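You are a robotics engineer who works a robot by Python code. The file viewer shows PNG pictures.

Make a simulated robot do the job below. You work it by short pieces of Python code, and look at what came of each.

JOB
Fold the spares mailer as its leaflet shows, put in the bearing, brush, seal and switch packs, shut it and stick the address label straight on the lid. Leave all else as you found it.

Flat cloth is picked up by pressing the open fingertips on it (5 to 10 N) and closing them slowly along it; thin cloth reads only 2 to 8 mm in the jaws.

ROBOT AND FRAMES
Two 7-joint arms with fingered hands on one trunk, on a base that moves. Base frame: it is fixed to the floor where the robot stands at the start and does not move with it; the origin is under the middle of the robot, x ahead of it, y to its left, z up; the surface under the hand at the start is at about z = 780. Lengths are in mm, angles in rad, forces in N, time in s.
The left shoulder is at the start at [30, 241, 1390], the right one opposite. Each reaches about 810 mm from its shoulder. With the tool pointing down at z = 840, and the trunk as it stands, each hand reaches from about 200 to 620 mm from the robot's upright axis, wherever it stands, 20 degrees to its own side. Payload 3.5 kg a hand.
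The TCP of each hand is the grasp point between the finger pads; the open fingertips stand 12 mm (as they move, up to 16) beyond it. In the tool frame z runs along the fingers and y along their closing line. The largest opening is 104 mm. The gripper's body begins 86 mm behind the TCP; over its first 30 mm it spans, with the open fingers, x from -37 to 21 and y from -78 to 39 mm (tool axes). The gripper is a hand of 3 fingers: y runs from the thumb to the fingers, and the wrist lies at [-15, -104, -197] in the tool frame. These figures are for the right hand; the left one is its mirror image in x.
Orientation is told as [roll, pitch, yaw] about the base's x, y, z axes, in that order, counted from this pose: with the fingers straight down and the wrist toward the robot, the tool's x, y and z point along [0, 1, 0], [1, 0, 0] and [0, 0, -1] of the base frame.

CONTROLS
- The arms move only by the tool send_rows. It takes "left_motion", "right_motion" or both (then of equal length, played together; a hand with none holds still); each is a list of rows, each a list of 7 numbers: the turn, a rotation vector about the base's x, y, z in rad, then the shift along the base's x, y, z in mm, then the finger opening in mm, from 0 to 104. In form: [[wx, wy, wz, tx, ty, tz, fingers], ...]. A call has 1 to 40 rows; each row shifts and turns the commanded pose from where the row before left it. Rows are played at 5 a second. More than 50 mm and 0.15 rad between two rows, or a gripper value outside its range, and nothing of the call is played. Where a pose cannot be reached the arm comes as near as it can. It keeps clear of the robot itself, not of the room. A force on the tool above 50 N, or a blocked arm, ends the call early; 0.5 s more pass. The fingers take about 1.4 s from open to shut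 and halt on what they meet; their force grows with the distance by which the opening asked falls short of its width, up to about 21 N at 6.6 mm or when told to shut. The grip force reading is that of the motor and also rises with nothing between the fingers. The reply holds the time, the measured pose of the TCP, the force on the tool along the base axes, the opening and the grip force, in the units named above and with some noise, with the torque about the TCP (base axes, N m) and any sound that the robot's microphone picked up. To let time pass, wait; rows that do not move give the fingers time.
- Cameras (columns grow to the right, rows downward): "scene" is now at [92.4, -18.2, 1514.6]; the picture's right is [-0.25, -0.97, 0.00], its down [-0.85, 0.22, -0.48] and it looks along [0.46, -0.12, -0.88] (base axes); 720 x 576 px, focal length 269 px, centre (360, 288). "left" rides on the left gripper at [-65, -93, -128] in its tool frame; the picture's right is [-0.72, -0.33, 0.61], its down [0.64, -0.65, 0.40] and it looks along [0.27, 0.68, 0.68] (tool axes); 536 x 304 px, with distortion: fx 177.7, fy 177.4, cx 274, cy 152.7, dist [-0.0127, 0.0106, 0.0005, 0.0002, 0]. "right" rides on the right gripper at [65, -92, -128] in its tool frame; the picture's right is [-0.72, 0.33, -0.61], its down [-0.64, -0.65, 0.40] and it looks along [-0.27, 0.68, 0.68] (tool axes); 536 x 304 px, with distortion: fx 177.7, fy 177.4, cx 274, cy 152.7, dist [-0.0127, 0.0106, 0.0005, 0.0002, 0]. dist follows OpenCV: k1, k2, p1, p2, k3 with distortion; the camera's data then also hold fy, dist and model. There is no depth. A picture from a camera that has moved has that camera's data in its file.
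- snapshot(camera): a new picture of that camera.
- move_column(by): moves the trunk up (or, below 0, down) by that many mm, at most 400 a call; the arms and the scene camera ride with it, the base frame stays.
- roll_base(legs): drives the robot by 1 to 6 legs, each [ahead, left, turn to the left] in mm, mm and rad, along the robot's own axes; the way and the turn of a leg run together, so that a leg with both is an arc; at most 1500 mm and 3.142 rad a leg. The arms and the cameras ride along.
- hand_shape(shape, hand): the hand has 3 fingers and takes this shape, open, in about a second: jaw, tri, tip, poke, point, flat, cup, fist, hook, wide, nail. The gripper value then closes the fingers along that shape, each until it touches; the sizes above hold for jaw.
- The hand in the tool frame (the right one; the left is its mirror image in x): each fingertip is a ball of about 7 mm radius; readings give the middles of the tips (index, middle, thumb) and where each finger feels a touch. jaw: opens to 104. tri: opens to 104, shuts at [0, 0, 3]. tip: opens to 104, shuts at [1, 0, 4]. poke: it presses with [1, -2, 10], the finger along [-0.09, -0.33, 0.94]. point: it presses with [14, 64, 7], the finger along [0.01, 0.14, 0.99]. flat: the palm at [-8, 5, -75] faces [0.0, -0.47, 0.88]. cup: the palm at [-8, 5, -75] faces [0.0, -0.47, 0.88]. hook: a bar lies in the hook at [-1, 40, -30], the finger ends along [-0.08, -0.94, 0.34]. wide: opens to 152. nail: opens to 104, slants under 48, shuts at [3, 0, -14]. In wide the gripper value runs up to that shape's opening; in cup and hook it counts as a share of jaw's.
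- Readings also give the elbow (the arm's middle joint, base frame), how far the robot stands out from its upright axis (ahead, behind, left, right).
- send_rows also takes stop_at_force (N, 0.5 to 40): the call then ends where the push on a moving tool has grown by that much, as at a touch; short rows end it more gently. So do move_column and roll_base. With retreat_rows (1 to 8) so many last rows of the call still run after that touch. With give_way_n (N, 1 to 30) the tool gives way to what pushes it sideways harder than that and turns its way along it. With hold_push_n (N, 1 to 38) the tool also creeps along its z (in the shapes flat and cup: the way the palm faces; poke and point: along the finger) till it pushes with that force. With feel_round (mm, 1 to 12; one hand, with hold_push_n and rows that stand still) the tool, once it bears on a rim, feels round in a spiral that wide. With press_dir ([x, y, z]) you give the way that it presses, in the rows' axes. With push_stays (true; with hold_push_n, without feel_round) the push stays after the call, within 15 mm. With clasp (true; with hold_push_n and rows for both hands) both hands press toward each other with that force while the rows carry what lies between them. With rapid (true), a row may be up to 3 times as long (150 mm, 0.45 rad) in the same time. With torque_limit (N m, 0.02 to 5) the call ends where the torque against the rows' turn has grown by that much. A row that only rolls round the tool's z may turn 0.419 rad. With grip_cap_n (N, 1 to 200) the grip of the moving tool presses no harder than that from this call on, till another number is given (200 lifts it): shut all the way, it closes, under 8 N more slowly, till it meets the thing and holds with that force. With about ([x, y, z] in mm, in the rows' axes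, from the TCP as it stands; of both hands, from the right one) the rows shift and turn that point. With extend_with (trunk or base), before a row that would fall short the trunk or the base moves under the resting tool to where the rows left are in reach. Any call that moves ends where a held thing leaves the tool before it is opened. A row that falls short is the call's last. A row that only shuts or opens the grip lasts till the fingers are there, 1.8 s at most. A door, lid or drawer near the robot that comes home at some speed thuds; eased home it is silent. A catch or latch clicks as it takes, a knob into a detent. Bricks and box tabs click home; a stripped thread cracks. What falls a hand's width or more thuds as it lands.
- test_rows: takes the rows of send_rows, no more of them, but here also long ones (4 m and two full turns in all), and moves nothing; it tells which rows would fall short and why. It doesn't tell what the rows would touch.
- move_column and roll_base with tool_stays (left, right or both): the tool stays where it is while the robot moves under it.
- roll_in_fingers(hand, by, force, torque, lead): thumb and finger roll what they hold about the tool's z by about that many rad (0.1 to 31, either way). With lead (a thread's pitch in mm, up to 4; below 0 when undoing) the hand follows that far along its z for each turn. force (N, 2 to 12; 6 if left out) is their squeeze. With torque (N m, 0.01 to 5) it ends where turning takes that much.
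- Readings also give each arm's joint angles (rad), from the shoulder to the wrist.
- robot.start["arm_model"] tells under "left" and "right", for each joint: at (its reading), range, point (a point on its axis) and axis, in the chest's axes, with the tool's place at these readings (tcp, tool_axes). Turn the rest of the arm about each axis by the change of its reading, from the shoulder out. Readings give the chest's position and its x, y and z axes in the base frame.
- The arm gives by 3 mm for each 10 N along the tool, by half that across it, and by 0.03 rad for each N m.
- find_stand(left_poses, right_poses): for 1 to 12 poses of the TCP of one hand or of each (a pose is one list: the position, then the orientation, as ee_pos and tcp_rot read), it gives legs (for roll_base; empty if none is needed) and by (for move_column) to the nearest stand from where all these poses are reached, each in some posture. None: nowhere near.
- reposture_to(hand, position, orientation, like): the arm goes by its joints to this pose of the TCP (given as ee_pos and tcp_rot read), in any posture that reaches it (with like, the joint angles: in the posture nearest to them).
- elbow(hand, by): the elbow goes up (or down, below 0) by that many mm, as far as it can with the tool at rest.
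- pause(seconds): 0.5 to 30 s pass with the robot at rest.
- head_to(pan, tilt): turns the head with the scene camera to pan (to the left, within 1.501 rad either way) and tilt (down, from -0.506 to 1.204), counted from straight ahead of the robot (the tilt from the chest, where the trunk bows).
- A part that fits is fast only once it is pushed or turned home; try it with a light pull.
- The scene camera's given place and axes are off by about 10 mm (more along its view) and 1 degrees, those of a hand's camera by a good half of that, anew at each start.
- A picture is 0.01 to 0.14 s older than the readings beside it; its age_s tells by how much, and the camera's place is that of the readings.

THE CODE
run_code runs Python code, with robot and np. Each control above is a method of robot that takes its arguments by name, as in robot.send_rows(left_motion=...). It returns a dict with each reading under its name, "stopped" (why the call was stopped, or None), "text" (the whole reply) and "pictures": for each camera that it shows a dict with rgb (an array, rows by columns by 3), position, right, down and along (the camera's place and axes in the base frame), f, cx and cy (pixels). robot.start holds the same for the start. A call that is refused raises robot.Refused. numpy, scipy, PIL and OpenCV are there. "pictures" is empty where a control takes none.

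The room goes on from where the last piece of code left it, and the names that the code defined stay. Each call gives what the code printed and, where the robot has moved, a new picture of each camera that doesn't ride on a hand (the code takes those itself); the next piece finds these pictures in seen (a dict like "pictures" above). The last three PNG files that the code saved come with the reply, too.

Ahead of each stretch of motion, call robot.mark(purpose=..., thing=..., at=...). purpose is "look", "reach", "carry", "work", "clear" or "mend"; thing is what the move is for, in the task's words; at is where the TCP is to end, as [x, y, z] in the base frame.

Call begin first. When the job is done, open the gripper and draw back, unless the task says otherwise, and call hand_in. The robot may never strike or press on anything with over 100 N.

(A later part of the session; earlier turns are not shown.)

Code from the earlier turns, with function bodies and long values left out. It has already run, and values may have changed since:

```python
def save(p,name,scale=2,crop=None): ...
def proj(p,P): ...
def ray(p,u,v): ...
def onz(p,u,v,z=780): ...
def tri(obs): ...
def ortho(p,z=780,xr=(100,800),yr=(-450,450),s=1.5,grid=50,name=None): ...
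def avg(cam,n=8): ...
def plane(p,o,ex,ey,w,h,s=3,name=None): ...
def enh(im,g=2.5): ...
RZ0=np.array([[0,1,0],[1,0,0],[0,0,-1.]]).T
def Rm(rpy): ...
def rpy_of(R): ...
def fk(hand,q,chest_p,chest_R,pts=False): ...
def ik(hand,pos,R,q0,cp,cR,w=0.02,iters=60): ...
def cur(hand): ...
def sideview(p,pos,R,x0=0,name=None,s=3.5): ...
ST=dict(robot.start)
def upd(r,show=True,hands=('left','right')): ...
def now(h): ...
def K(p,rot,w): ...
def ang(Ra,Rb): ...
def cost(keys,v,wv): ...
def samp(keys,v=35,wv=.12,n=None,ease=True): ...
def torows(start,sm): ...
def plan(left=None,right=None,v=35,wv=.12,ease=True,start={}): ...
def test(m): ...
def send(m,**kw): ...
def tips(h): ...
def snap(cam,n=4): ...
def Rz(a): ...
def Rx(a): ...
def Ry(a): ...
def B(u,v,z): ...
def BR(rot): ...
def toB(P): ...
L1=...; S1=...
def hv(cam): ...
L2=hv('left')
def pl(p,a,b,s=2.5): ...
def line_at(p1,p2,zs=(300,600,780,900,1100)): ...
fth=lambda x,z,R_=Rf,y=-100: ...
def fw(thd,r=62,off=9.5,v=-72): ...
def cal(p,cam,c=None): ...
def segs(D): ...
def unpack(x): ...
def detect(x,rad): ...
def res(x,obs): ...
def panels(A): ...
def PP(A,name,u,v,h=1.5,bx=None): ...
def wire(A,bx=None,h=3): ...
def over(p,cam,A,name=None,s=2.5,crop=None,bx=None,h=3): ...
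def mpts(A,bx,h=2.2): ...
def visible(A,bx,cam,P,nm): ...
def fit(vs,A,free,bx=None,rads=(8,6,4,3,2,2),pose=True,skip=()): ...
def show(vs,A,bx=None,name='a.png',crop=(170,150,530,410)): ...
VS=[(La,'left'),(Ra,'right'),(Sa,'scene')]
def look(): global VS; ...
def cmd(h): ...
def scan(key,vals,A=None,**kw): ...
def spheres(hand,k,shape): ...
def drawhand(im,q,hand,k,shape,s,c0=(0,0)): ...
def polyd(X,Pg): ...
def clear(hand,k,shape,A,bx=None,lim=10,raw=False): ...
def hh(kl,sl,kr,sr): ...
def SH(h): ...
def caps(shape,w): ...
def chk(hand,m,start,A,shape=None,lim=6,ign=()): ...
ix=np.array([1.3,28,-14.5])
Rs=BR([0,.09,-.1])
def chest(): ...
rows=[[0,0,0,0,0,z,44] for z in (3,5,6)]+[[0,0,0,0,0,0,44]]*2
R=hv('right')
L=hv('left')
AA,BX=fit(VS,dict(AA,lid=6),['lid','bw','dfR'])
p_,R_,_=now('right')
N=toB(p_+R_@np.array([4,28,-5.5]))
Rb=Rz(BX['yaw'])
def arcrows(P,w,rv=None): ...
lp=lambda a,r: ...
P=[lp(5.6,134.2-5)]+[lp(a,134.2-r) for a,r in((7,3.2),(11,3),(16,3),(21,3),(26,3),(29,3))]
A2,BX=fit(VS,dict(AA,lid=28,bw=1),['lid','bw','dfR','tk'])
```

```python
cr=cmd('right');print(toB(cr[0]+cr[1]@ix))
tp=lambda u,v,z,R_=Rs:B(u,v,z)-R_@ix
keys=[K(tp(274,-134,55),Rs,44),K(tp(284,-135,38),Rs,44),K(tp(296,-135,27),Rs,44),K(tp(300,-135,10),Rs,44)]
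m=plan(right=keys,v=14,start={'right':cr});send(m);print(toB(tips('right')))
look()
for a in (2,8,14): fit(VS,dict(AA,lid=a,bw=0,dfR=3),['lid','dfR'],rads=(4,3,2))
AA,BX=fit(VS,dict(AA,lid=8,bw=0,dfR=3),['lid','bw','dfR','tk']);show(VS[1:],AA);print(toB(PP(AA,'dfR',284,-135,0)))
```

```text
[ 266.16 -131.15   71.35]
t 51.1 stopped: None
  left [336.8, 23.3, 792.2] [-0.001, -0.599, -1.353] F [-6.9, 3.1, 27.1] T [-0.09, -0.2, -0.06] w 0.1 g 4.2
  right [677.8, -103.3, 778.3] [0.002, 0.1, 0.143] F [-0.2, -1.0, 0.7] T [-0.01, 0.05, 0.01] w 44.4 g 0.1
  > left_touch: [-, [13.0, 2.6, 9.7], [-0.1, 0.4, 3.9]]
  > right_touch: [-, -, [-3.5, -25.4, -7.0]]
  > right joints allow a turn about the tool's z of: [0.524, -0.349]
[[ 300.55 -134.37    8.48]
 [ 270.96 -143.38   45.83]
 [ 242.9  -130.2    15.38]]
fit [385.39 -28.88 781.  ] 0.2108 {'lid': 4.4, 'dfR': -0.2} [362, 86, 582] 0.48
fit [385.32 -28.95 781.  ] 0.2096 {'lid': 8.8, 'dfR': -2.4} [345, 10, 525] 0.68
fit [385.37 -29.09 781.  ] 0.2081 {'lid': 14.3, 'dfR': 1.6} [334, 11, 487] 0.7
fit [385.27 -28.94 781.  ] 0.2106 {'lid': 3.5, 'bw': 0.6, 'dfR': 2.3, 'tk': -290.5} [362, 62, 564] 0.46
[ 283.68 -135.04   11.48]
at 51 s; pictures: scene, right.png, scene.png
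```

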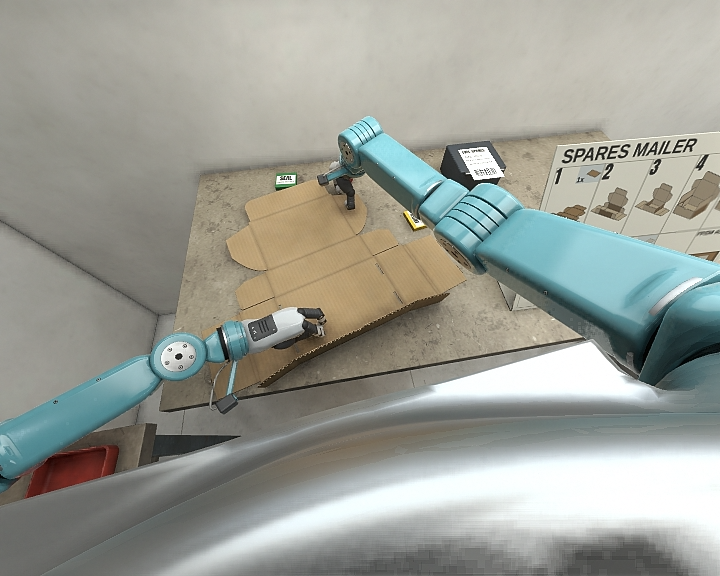

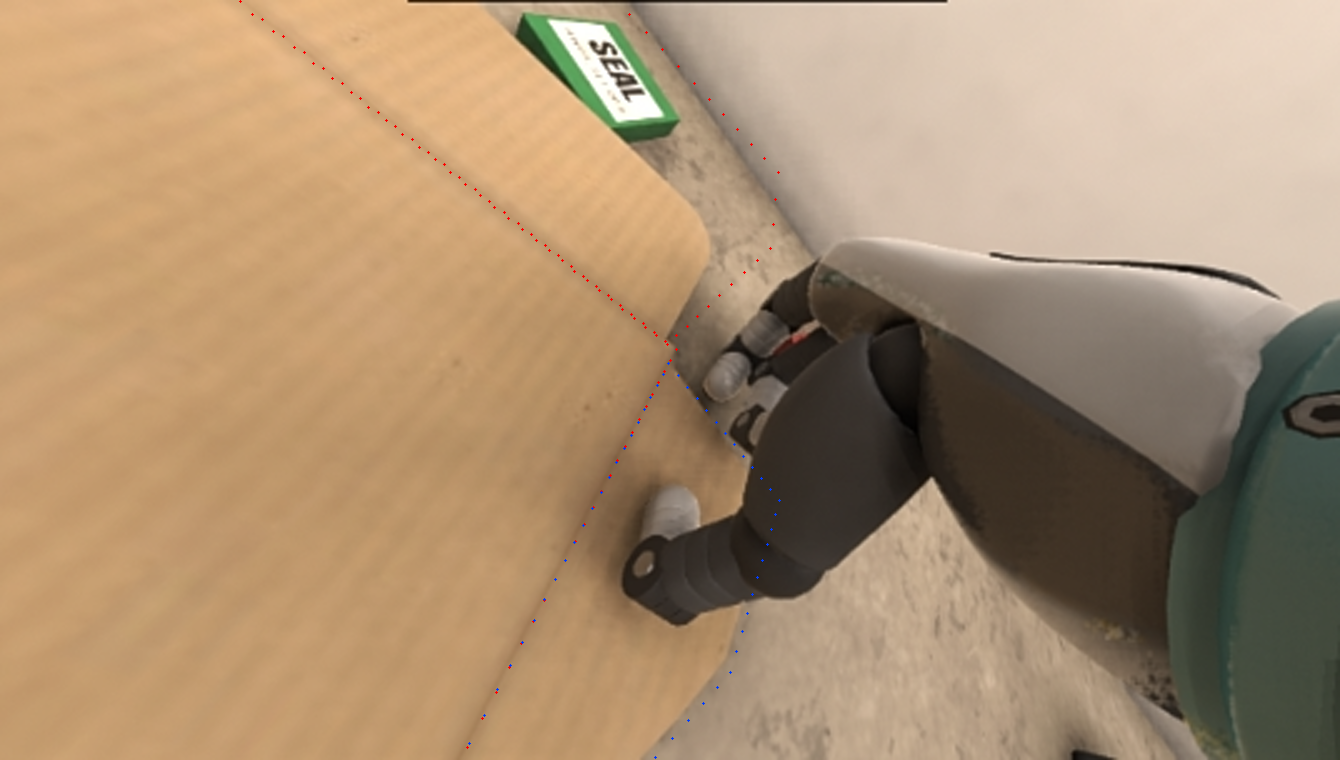

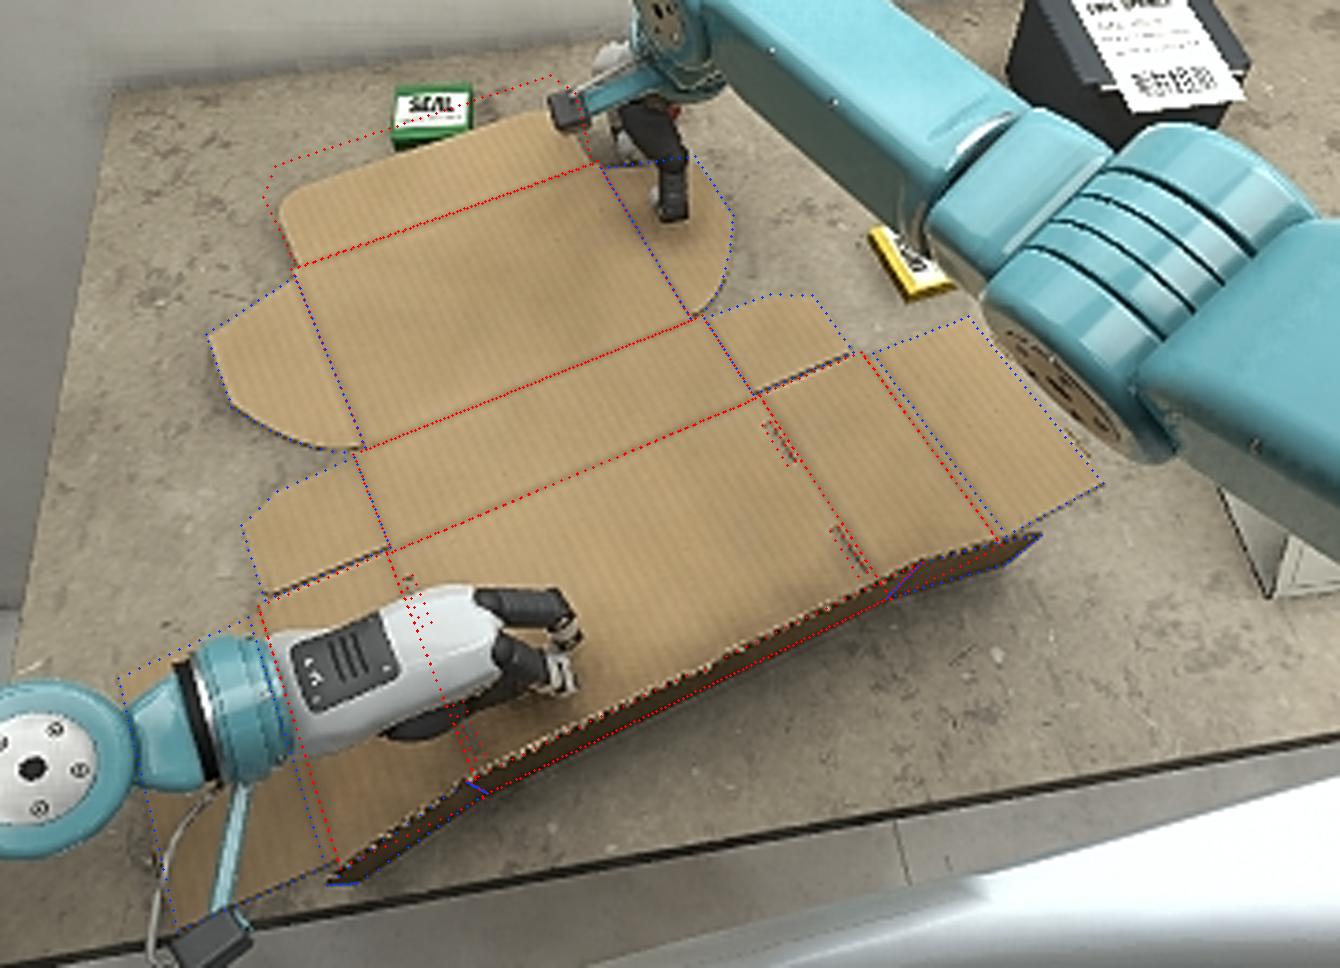

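```python
AA.update(tk=0,lid=4.5,bw=0,dfR=0)
def wd(hand,k):
    _,_,P,_=fk(hand,ST[hand+'_joint angles'],*chest(),True);s=1 if hand=='right' else -1
    return round(float(np.linalg.norm(k[0]+k[1]@np.array([-15*s,-104,-197])-P[1])),1)
print(ST['right_joint angles'],wd('right',now('right')))
for u,p,y in ((292,.1,-.1),(292,.16,-.1),(292,.16,-.25),(292,.2,-.3),(284,.22,-.3),(276,.25,-.3),(276,.3,-.3)):
    R_=BR([0,p,y]);k=K(tp(u,-135,8,R_),R_,44);print(u,p,y,wd('right',k),toB(k[0]+R_@np.array([1.8,-29.6,-15.2])))
```

```text
[1.11, 0.005, -0.628, 0.719, 0.353, -1.044, 0.291] 563.9
292 0.1 -0.1 556.6 [ 235.09 -128.79   14.45]
292 0.16 -0.1 565.7 [ 235.58 -128.84   17.87]
292 0.16 -0.25 566.2 [ 237.14 -120.47   17.87]
292 0.2 -0.3 573.0 [ 238.35 -117.88   20.13]
284 0.22 -0.3 568.5 [ 230.59 -117.96   21.25]
276 0.25 -0.3 565.8 [ 223.   -118.08   22.93]
276 0.3 -0.3 574.2 [ 223.78 -118.32   25.69]
at 51 s; pictures: none, as the robot has not moved
```

```python
keys=[K(tp(u,-135,z,BR([0,p,-.1])),BR([0,p,-.1]),44) for u,z,p in((293,8.3,.16),(285,8.3,.21),(277,8.6,.25))]
m=plan(right=keys,v=5);m['right_motion']+=[[0,0,0,0,0,0,44]]*1
robot.mark(purpose='reach',thing='lid of the mailer, finger under its flap',at=[float(x) for x in keys[-1][0]])
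test(m);send(m,stop_at_force=7);print(ST['right_fingertips'],toB(tips('right')))
look();A2,BX=fit(VS,dict(AA,lid=6,bw=0,dfR=0),['lid','bw','dfR']);over(VS[1][0],'right',A2,'r.png',6,(200,90,400,240));save(VS[0][0],'l.png',8,(130,170,230,270))
```

```text
8 rows: every row is in reach
right fingertips at the last pose, as now bent (base frame): [[684.0, -103.0, 790.0], [662.0, -116.0, 831.0], [628.0, -110.0, 806.0]]
t 53.1 stopped: None
  left [336.9, 23.4, 792.1] [0.001, -0.599, -1.355] F [-7.7, 2.6, 27.5] T [-0.1, -0.22, -0.05] w 0.1 g 4.7
  right [653.2, -107.4, 782.9] [0.001, 0.254, 0.115] F [1.7, -0.2, 0.4] T [0.02, -0.03, -0.02] w 45.2 g 0.1
  > left_touch: [-, [13.1, 2.0, 10.2], -]
  > right_touch: [[0.9, 30.2, -19.8], [-11.3, 28.1, -22.1], -]
  > right joints allow a turn about the tool's z of: [0.524, -0.524]
[[1.7, 29.5, -14.0], [-8.3, -4.0, -45.4], [1.8, -29.6, -15.2]] [[ 277.7  -134.12    8.04]
 [ 252.31 -141.76   46.84]
 [ 221.06 -128.59   24.05]]
fit [385.27 -28.9  781.  ] 0.2103 {'lid': 7.2, 'bw': 0.5, 'dfR': -2.8} [389, 106, 586] 0.42
at 53 s; pictures: scene, r.png, l.png
```

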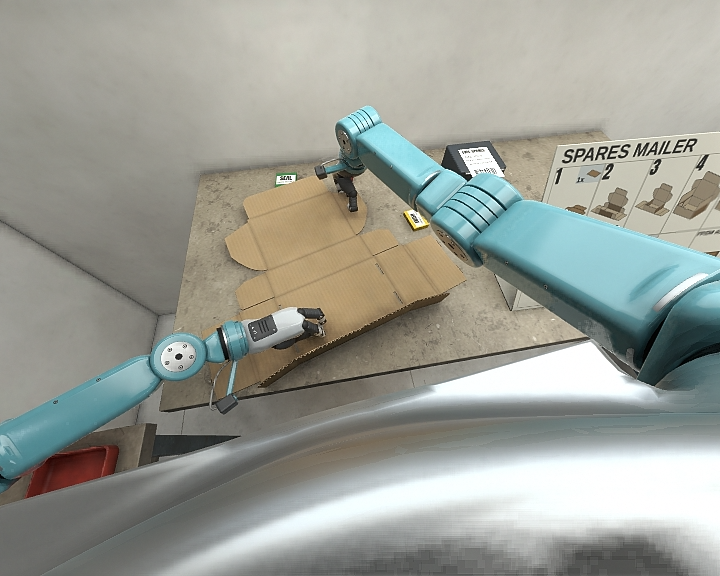

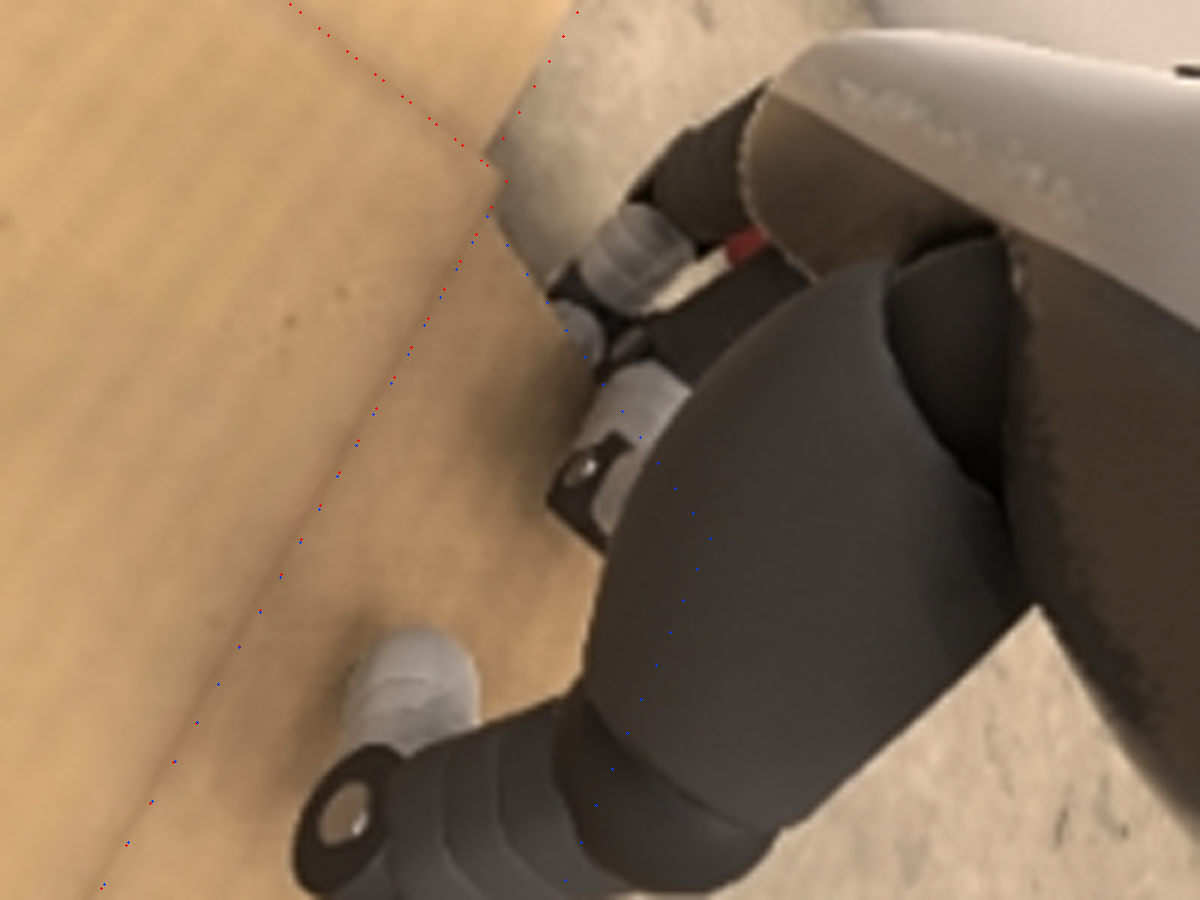

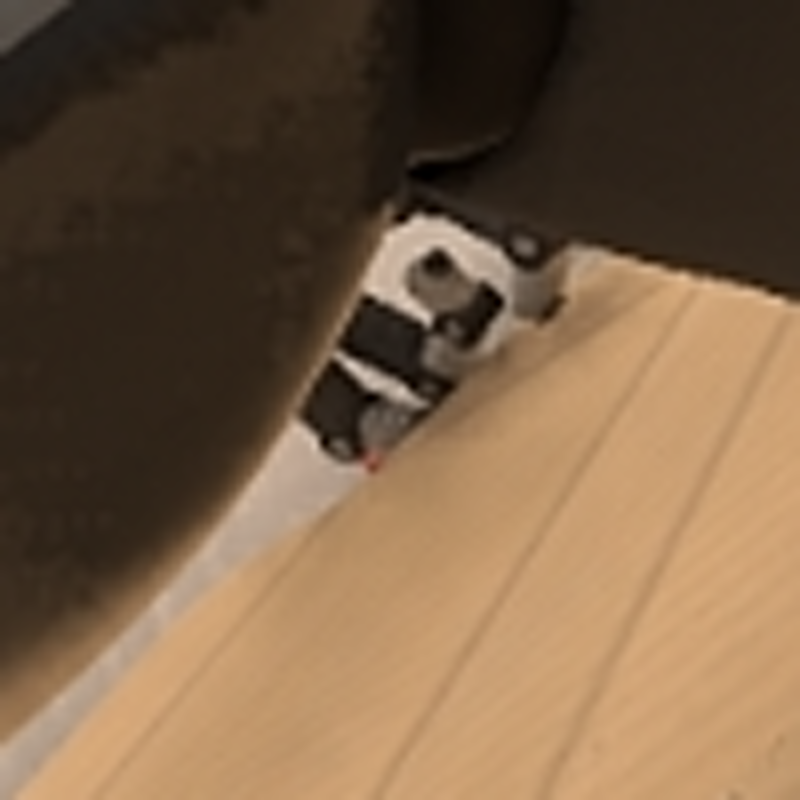

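```python
from scipy.optimize import brentq
def chain(beta,r,setl=11,mx=28):
    b=np.radians(beta)
    def Ml(phi): return .0027*phi if phi>mx else .0027*mx*(phi-setl)/(mx-setl)
    def f(phi):
        a=b+np.radians(phi);gl=.29*.097*np.cos(a);gb=gl+.29*.073*np.cos(b)+.14*.037*np.cos(b)
        F=(Ml(phi)+gl)/((r-73)/1000)
        return F*((r-73)+73*np.cos(np.radians(phi)))/1000-gb-.0029*beta
    return brentq(f,-20,100)
for b in (0,10,20,30,40,50,60,70): print(b,[round(chain(b,r),1) for r in (202,170,140,110,90)])
def ctc(beta,phi,u,v,off=-7.0): return PP(dict(AA,bw=beta,lid=phi,dfR=3),'dfR' if v<-109.4 else 'lid',u,v,off)
keys=[]
for b,p in ((2,.25),(10,.22),(20,.2),(30,.2),(40,.2),(48,.2)):
    R_=BR([0,p,-.1]);c=ctc(b,chain(b,202),276.5,-134.5);keys.append(K(c-R_@np.array([1.5,29.3,-14]),R_,44));print(b,toB(c),wd('right',keys[-1]))
m=plan(right=keys,v=20);test(m)
```

```text
0 [12.6, 11.8, 10.6, 8.9, 7.0]
10 [17.0, 15.8, 14.0, 11.3, 8.5]
Traceback (most recent call last):
  File "code45", line 11, in <module>
    for b in (0,10,20,30,40,50,60,70): print(b,[round(chain(b,r),1) for r in (202,170,140,110,90)])
                                                      ~~~~~^^^^^
  File "code45", line 10, in chain
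    return brentq(f,-20,100)
ValueError: f(a) and f(b) must have different signs
at 53 s; pictures: none, as the robot has not moved
```

```python
def chain(beta,r,setl=11,mx=28):
    b=np.radians(beta)
    def Ml(phi): return .0027*phi if phi>mx else .0027*mx*(phi-setl)/(mx-setl)
    def f(phi):
        a=b+np.radians(phi);gl=.29*.097*np.cos(a);gb=gl+.29*.073*np.cos(b)+.14*.037*np.cos(b)
        F=(Ml(phi)+gl)/((r-73)/1000)
        return F*((r-73)+73*np.cos(np.radians(phi)))/1000-gb-.0029*beta
    return brentq(f,-10,75)
for b in (0,10,20,30,40,50,60,70): print(b,[round(chain(b,r),1) for r in (202,170,140,110,90)])
def ctc(beta,phi,u,v,off=-7.0): return PP(dict(AA,bw=beta,lid=phi,dfR=3),'dfR' if v<-109.4 else 'lid',u,v,off)
keys=[]
for b,p in ((1,.25),(10,.2),(20,.15),(30,.15),(36,.2)):
    R_=BR([0,p,-.1]);c=ctc(b,chain(b,202),276.5,-134.5);keys.append(K(c-R_@np.array([1.5,29.3,-14]),R_,44));print(b,toB(c),wd('right',keys[-1]))
m=plan(right=keys,v=20);test(m)
```

```text
0 [12.6, 11.8, 10.6, 8.9, 7.0]
10 [17.0, 15.8, 14.0, 11.3, 8.5]
20 [21.6, 19.9, 17.6, 13.9, 10.1]
30 [26.2, 24.1, 21.3, 16.7, 11.9]
40 [33.3, 28.9, 25.1, 19.6, 13.9]
50 [42.4, 37.3, 30.0, 22.7, 16.0]
60 [52.6, 46.8, 38.0, 25.9, 18.3]
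70 [64.6, 57.9, 47.1, 30.2, 20.5]
1 [ 274.42 -134.91   26.74] 557.2
10 [ 264.74 -134.91   65.64] 529.4
20 [ 244.82 -134.91  105.52] 493.3
30 [ 216.22 -134.91  139.73] 460.5
36 [ 193.96 -134.91  157.55] 446.7
10 rows: every row is in reach
right fingertips at the last pose, as now bent (base frame): [[604.0, -121.0, 939.0], [578.0, -134.0, 977.0], [545.0, -128.0, 952.0]]
at 53 s; pictures: scene
```

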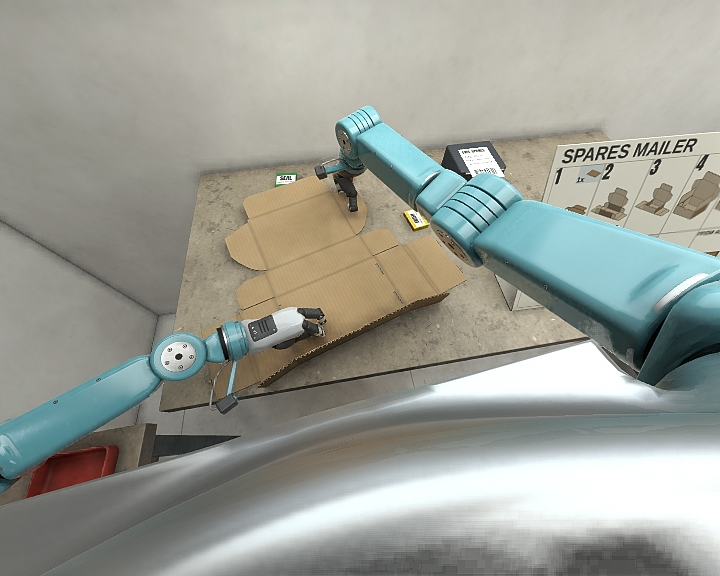

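```python
robot.mark(purpose='work',thing='back wall and lid of the mailer',at=[float(x) for x in keys[-1][0]])
send(m);print(ST['right_fingertips'],toB(tips('right')))
look();A2,BX=fit(VS,dict(AA,lid=29,bw=36,dfR=5),['lid','bw','dfR'],rads=(12,8,6,4,3,2));show(VS,A2)
```

```text
t 55.6 stopped: None
  left [337.0, 23.3, 792.1] [0.001, -0.599, -1.355] F [-7.6, 3.7, 28.0] T [-0.12, -0.22, -0.03] w 0.1 g 5.0
  right [570.7, -126.4, 930.6] [0.001, 0.196, 0.105] F [0.7, -0.4, -1.3] T [-0.01, 0.07, -0.01] w 44.3 g 0.0
  > left_touch: [-, [13.1, 1.8, 10.6], -]
  > right_touch: [[1.0, 23.9, -15.0], -, -]
  > right joints allow a turn about the tool's z of: [1.745, -1.745]
[[1.0, 28.7, -14.2], [-9.0, -4.5, -46.3], [1.8, -29.6, -15.2]] [[ 191.84 -136.34  157.94]
 [ 164.62 -143.55  195.88]
 [ 135.25 -129.55  170.28]]
fit [386.34 -28.68 781.  ] 0.2092 {'lid': 24.6, 'bw': 38.5, 'dfR': 3.8} [308, 244, 616] 0.47
at 56 s; pictures: scene, left.png, right.png, scene.png
```

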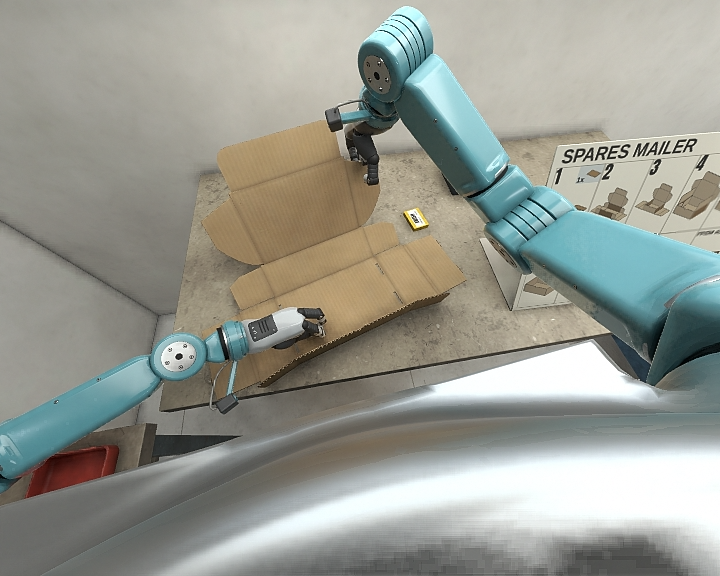

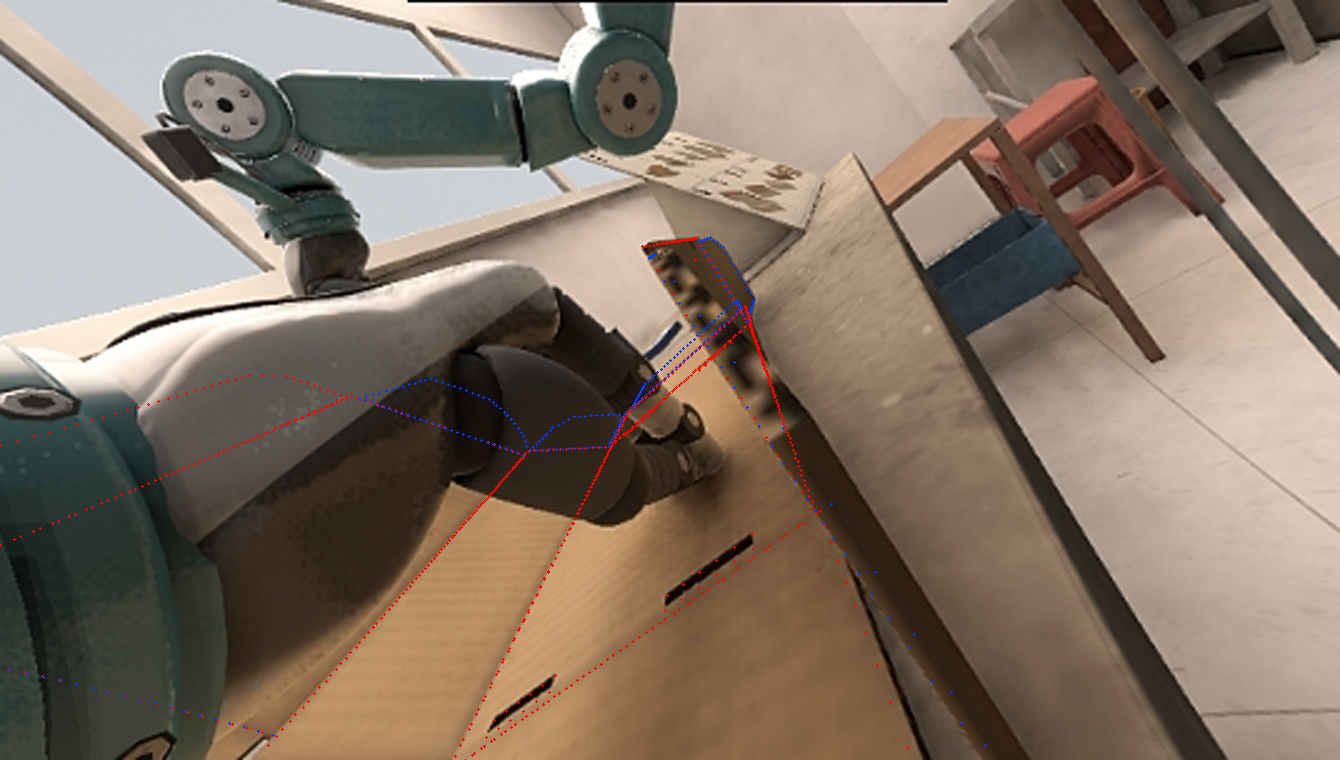

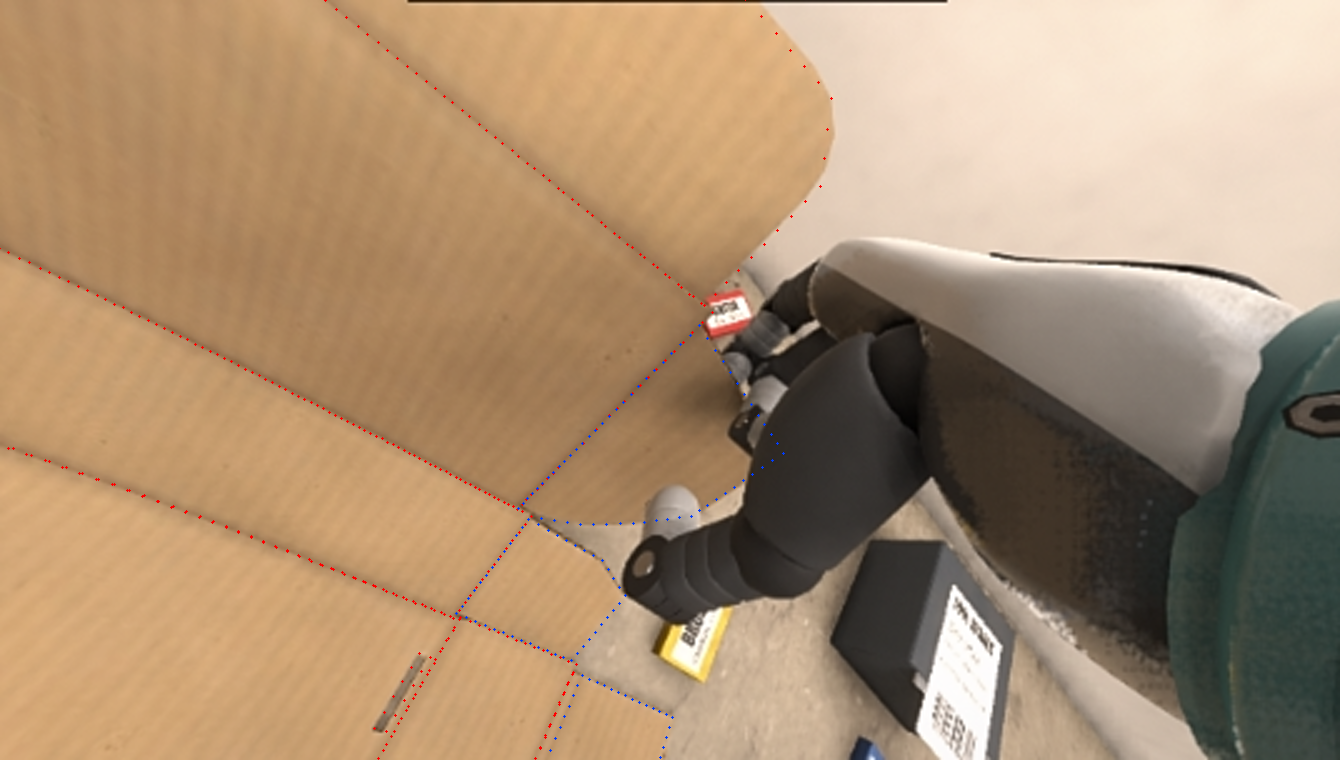

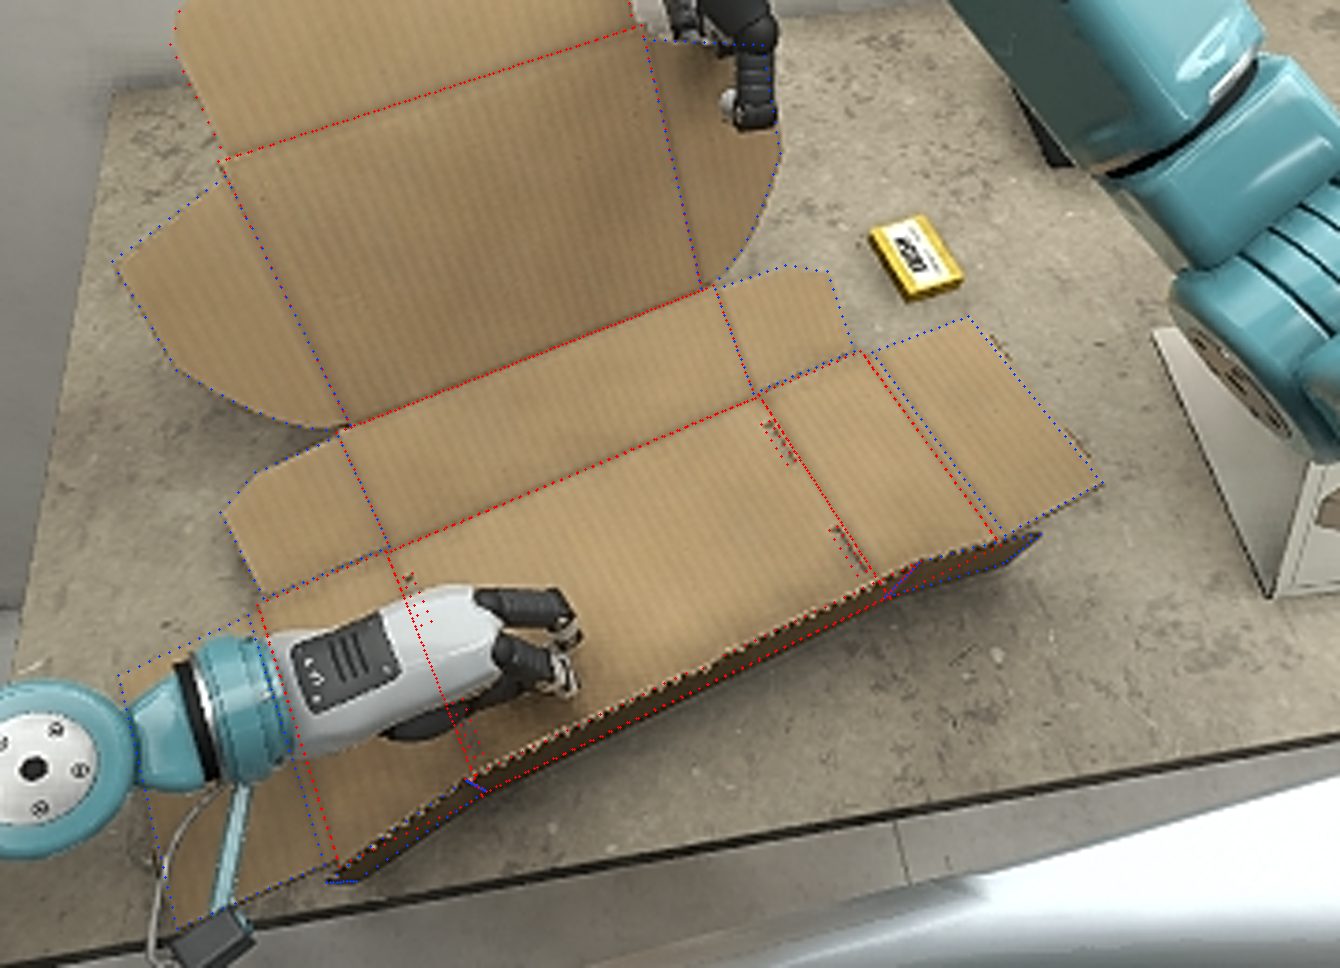

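```python
AA=A2
def idx(w): return np.array([1.1,w/2+6.5,3.2])
def hp(tilt,yaw,lean=0): # tilt back about v, yaw about the tool axis, lean outward
    return Rb@Ry(np.radians(tilt))@Rz(np.radians(yaw))@Ry(np.radians(-lean))@RZ0
Rb=Rz(BX['yaw'])
stages=[(60,35,190,-133),(63,34,170,-125),(68,31,145,-112),(74,27,115,-102),(82,21,88,-100),(92,16,62,-100)]
for b,ph,r,v in stages:
    A_=dict(AA,bw=b,lid=ph,dfR=5);c=PP(A_,('dfR' if v<-109.4 else 'lid') if r>73 else 'bw',76.3+r,v,-7);best=[]
    for tilt in (5,10,15,20,25):
        for yaw in (75,85,95):
          for lean in (0,20):
            R_=hp(tilt,yaw,lean);k=K(c-R_@idx(90),R_,90);P,Rr,Pt=spheres('right',k,'nail');X=np.c_[(P-BX['c'])@Rb,np.ones(len(P))];ok=np.linalg.norm(Pt-[6,51,3],axis=1)>28;dm=99
            for n,(T,Pg) in panels(A_).items():
                if n in('lid','dfR','tk','beR','bw'):
                    q_=X@np.linalg.inv(T).T;dm=min(dm,(np.hypot(polyd(q_[:,:2],Pg),q_[:,2]-1.5)-1.5-Rr)[ok].min())
            if wd('right',k)<570: best.append((round(float(dm),1),tilt,yaw,lean,wd('right',k)))
    print(b,ph,r,toB(c),sorted(best)[::-1][:5])
```

```text
60 35 190 [ 108.93 -133.65  181.85] [(14.8, 25, 85, 20, 558.1), (14.0, 25, 75, 20, 523.6), (13.4, 25, 75, 0, 539.9), (13.3, 25, 85, 0, 564.5), (13.2, 20, 85, 20, 547.4)]
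63 34 170 [ 104.62 -125.68  163.7 ] [(11.8, 25, 75, 0, 534.4), (11.2, 25, 85, 0, 559.4), (10.9, 25, 85, 20, 554.2), (9.7, 25, 75, 20, 519.2), (9.0, 20, 75, 0, 517.8)]
68 31 145 [ 100.47 -112.73  141.59] [(13.0, 25, 75, 0, 528.9), (12.4, 25, 85, 0, 554.4), (12.0, 25, 85, 20, 550.3), (10.3, 20, 75, 0, 512.0), (9.9, 25, 75, 20, 514.7)]
74 27 115 [  96.7  -102.    114.52] [(14.1, 25, 75, 0, 526.2), (13.7, 25, 85, 0, 552.2), (12.4, 25, 85, 20, 549.9), (11.0, 20, 85, 0, 535.6), (10.6, 20, 95, 0, 561.1)]
82 21 88 [  91.33 -100.     90.32] [(14.8, 25, 85, 0, 551.1), (13.6, 25, 75, 0, 524.8), (12.1, 20, 85, 0, 534.4), (11.7, 20, 95, 0, 560.1), (10.2, 20, 75, 0, 507.7)]
92 16 62 [  82.63 -100.     63.76] [(14.6, 25, 75, 0, 522.5), (12.0, 20, 75, 0, 505.3), (11.0, 20, 95, 0, 558.0), (8.5, 25, 85, 0, 549.1), (8.4, 15, 75, 0, 488.2)]
at 56 s; pictures: none, as the robot has not moved
```

```python
def bk(b,ph,r,v,tilt,yaw,w,tipv=None,lean=0):
    A_=dict(AA,bw=b,lid=ph,dfR=5 if v<-109.4 else 2);c=PP(A_,('dfR' if v<-109.4 else 'lid') if r>73 else 'bw',76.3+r,v,-6)
    R_=hp(tilt,yaw,lean);return K(c-R_@(idx(w) if tipv is None else np.array(tipv)),R_,w),A_
seqA=[bk(44,27,200,-135,12,-6,44,(1,28.7,-14.2)),bk(50,30,185,-135,14,-6,64),bk(55,33,184,-135,17,0,86),bk(58,34,184,-135,20,20,100),bk(60,35,184,-135,23,50,100),bk(61,35,182,-134,23,82,100)]
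seqB=[bk(64,34,165,-123,23,85,100),bk(68,31,143,-111,23,85,100),bk(74,27,115,-101,23,85,100),bk(82,21,88,-100,22,88,100),bk(92,16,62,-100,20,90,100)]
qq=np.array(ST['right_joint angles'])
for k,A_ in seqA+seqB:
    qq,e1,e2=ik('right',k[0],k[1],qq,*chest());P=fk('right',qq,*chest(),True)[2]
    print(toB(k[0]),wd('right',k),P[3].round(),round(e1,1),clear('right',k,'nail',A_,lim=8),clear('left',now('left'),'jaw',A_,lim=3).keys())
m=plan(right=[k for k,_ in seqA],v=16,wv=.14);test(m)
m2=plan(right=[k for k,_ in seqA+seqB],v=16,wv=.14);test(m2)
```

```text
[ 144.1  -133.55  162.68] 431.0 [ 322. -302. 1003.] 0.0 {'tk': (6.7, [8, 30, -76]), 'dfR': (-1.8, [1, 28, -15])} dict_keys(['base', 'table'])
[ 111.3  -132.63  179.23] 405.7 [ 328. -352. 1044.] 0.0 {'tk': (6.0, [7, 25, -80]), 'dfR': (-0.4, [6, 39, 3])} dict_keys(['base', 'table'])
[  80.83 -136.66  189.6 ] 388.2 [ 321. -367. 1044.] 0.0 {'tk': (7.5, [7, 25, -80]), 'dfR': (-0.9, [6, 50, 3])} dict_keys(['base', 'table'])
[  67.85 -155.91  195.58] 402.6 [ 309. -390. 1047.] 0.0 {'dfR': (-2.5, [6, 57, 3])} dict_keys(['base', 'table'])
[  76.88 -179.54  192.57] 469.0 [ 317. -384. 1056.] 0.0 {'dfR': (-4.3, [6, 57, 3])} dict_keys(['base', 'table'])
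[ 100.55 -190.66  179.91] 548.9 [ 352. -337. 1093.] 0.0 {'dfR': (-5.2, [6, 57, 3])} dict_keys(['base', 'table'])
[  99.39 -179.98  163.54] 550.9 [ 353. -329. 1085.] 0.0 {'lid': (4.9, [6, 58, -4]), 'dfR': (-5.1, [6, 57, 3])} dict_keys(['base', 'table'])
[  97.61 -168.03  143.92] 548.1 [ 350. -327. 1073.] 0.0 {'lid': (-4.9, [6, 57, 3]), 'dfR': (-5.1, [6, 57, 3])} dict_keys(['base', 'table'])
[  93.45 -157.38  118.78] 545.1 [ 345. -325. 1058.] 0.0 {'lid': (-4.9, [6, 57, 3]), 'dfR': (1.5, [6, 57, 3])} dict_keys(['base', 'table'])
[  90.75 -156.5    93.38] 548.9 [ 342. -321. 1049.] 0.0 {'lid': (-4.9, [6, 57, 3]), 'dfR': (2.2, [6, 57, 3])} dict_keys(['base', 'table'])
[  83.76 -156.5    66.35] 545.4 [ 333. -326. 1034.] 0.0 {'bw': (-5.5, [6, 57, 3]), 'lid': (-2.9, [6, 58, -4]), 'dfR': (4.3, [6, 58, -4])} dict_keys(['base', 'table'])
18 rows: every row is in reach
right fingertips at the last pose, as now bent (base frame): [[527.0, -164.0, 973.0], [552.0, -193.0, 1002.0], [533.0, -222.0, 978.0]]
25 rows: every row is in reach
right fingertips at the last pose, as now bent (base frame): [[499.0, -135.0, 862.0], [526.0, -162.0, 890.0], [512.0, -192.0, 863.0]]
at 56 s; pictures: scene
```

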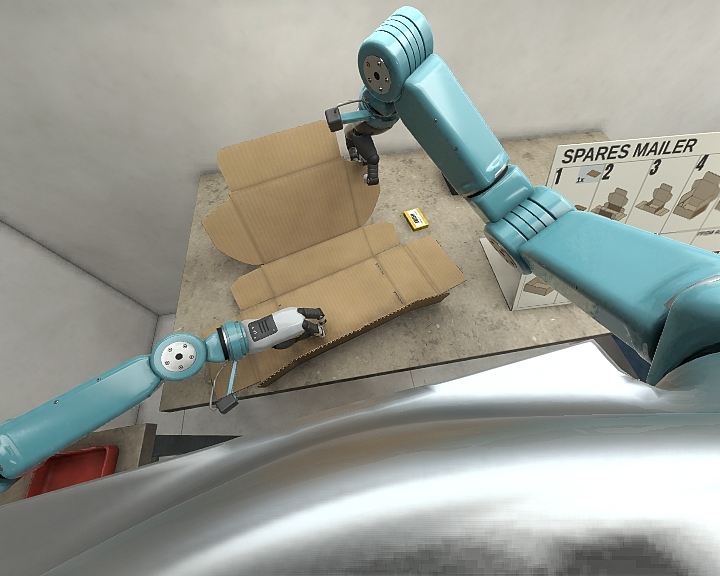

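```python
LC,er=tri([(cal(S1,'scene'),480.2,221.3),(cal(L1,'left'),585/2.5,160/2.5),(cal(L2,'left'),507/2.5,78/2.5)]);print('leaflet corner',LC,er)
LB=onz(cal(S1,'scene'),464,323.5,781);print(LB)
m=plan(right=[k for k,_ in seqA[:4]],v=16,wv=.14);send(m);print(ST['right_fingertips'],toB(tips('right')),ST['right_elbow'])
look();AA,BX=fit(VS,dict(AA,lid=33,bw=58,dfR=5),['lid','bw','dfR'],rads=(12,8,6,4,3,2));show(VS[1:],AA,crop=(150,80,510,400))
```

```text
leaflet corner [ 429.   -385.36 1045.18] [np.float64(2.1), np.float64(1.4), np.float64(1.7)]
[ 281.58 -370.57  781.  ]
t 58.0 stopped: None
  left [337.1, 23.3, 792.1] [0.0, -0.6, -1.355] F [-7.5, 2.7, 26.9] T [-0.12, -0.21, 0.01] w 0.1 g 5.1
  right [485.3, -166.4, 976.9] [0.122, 0.326, 0.582] F [1.5, 0.4, 0.2] T [0.01, 0.01, 0.0] w 91.5 g 0.0
  > left_touch: [-, [13.0, 2.1, 9.3], -]
  > right_touch: [[3.5, 51.7, 3.6], -, -]
  > right joints allow a turn about the tool's z of: [2.618, -1.745]
[[0.7, 57.7, 1.8], [-9.0, -4.5, -46.3], [-0.4, -58.1, 2.3]] [[ 118.26 -134.71  175.81]
 [  82.91 -165.16  239.84]
 [  16.28 -175.7   212.3 ]] [311.4, -401.9, 1063.7]
fit [384.58 -28.73 781.  ] 0.2071 {'lid': 22.8, 'bw': 66.5, 'dfR': 3.5} [320, 524, 604] 0.75
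at 67 s; pictures: scene, right.png, scene.png
```

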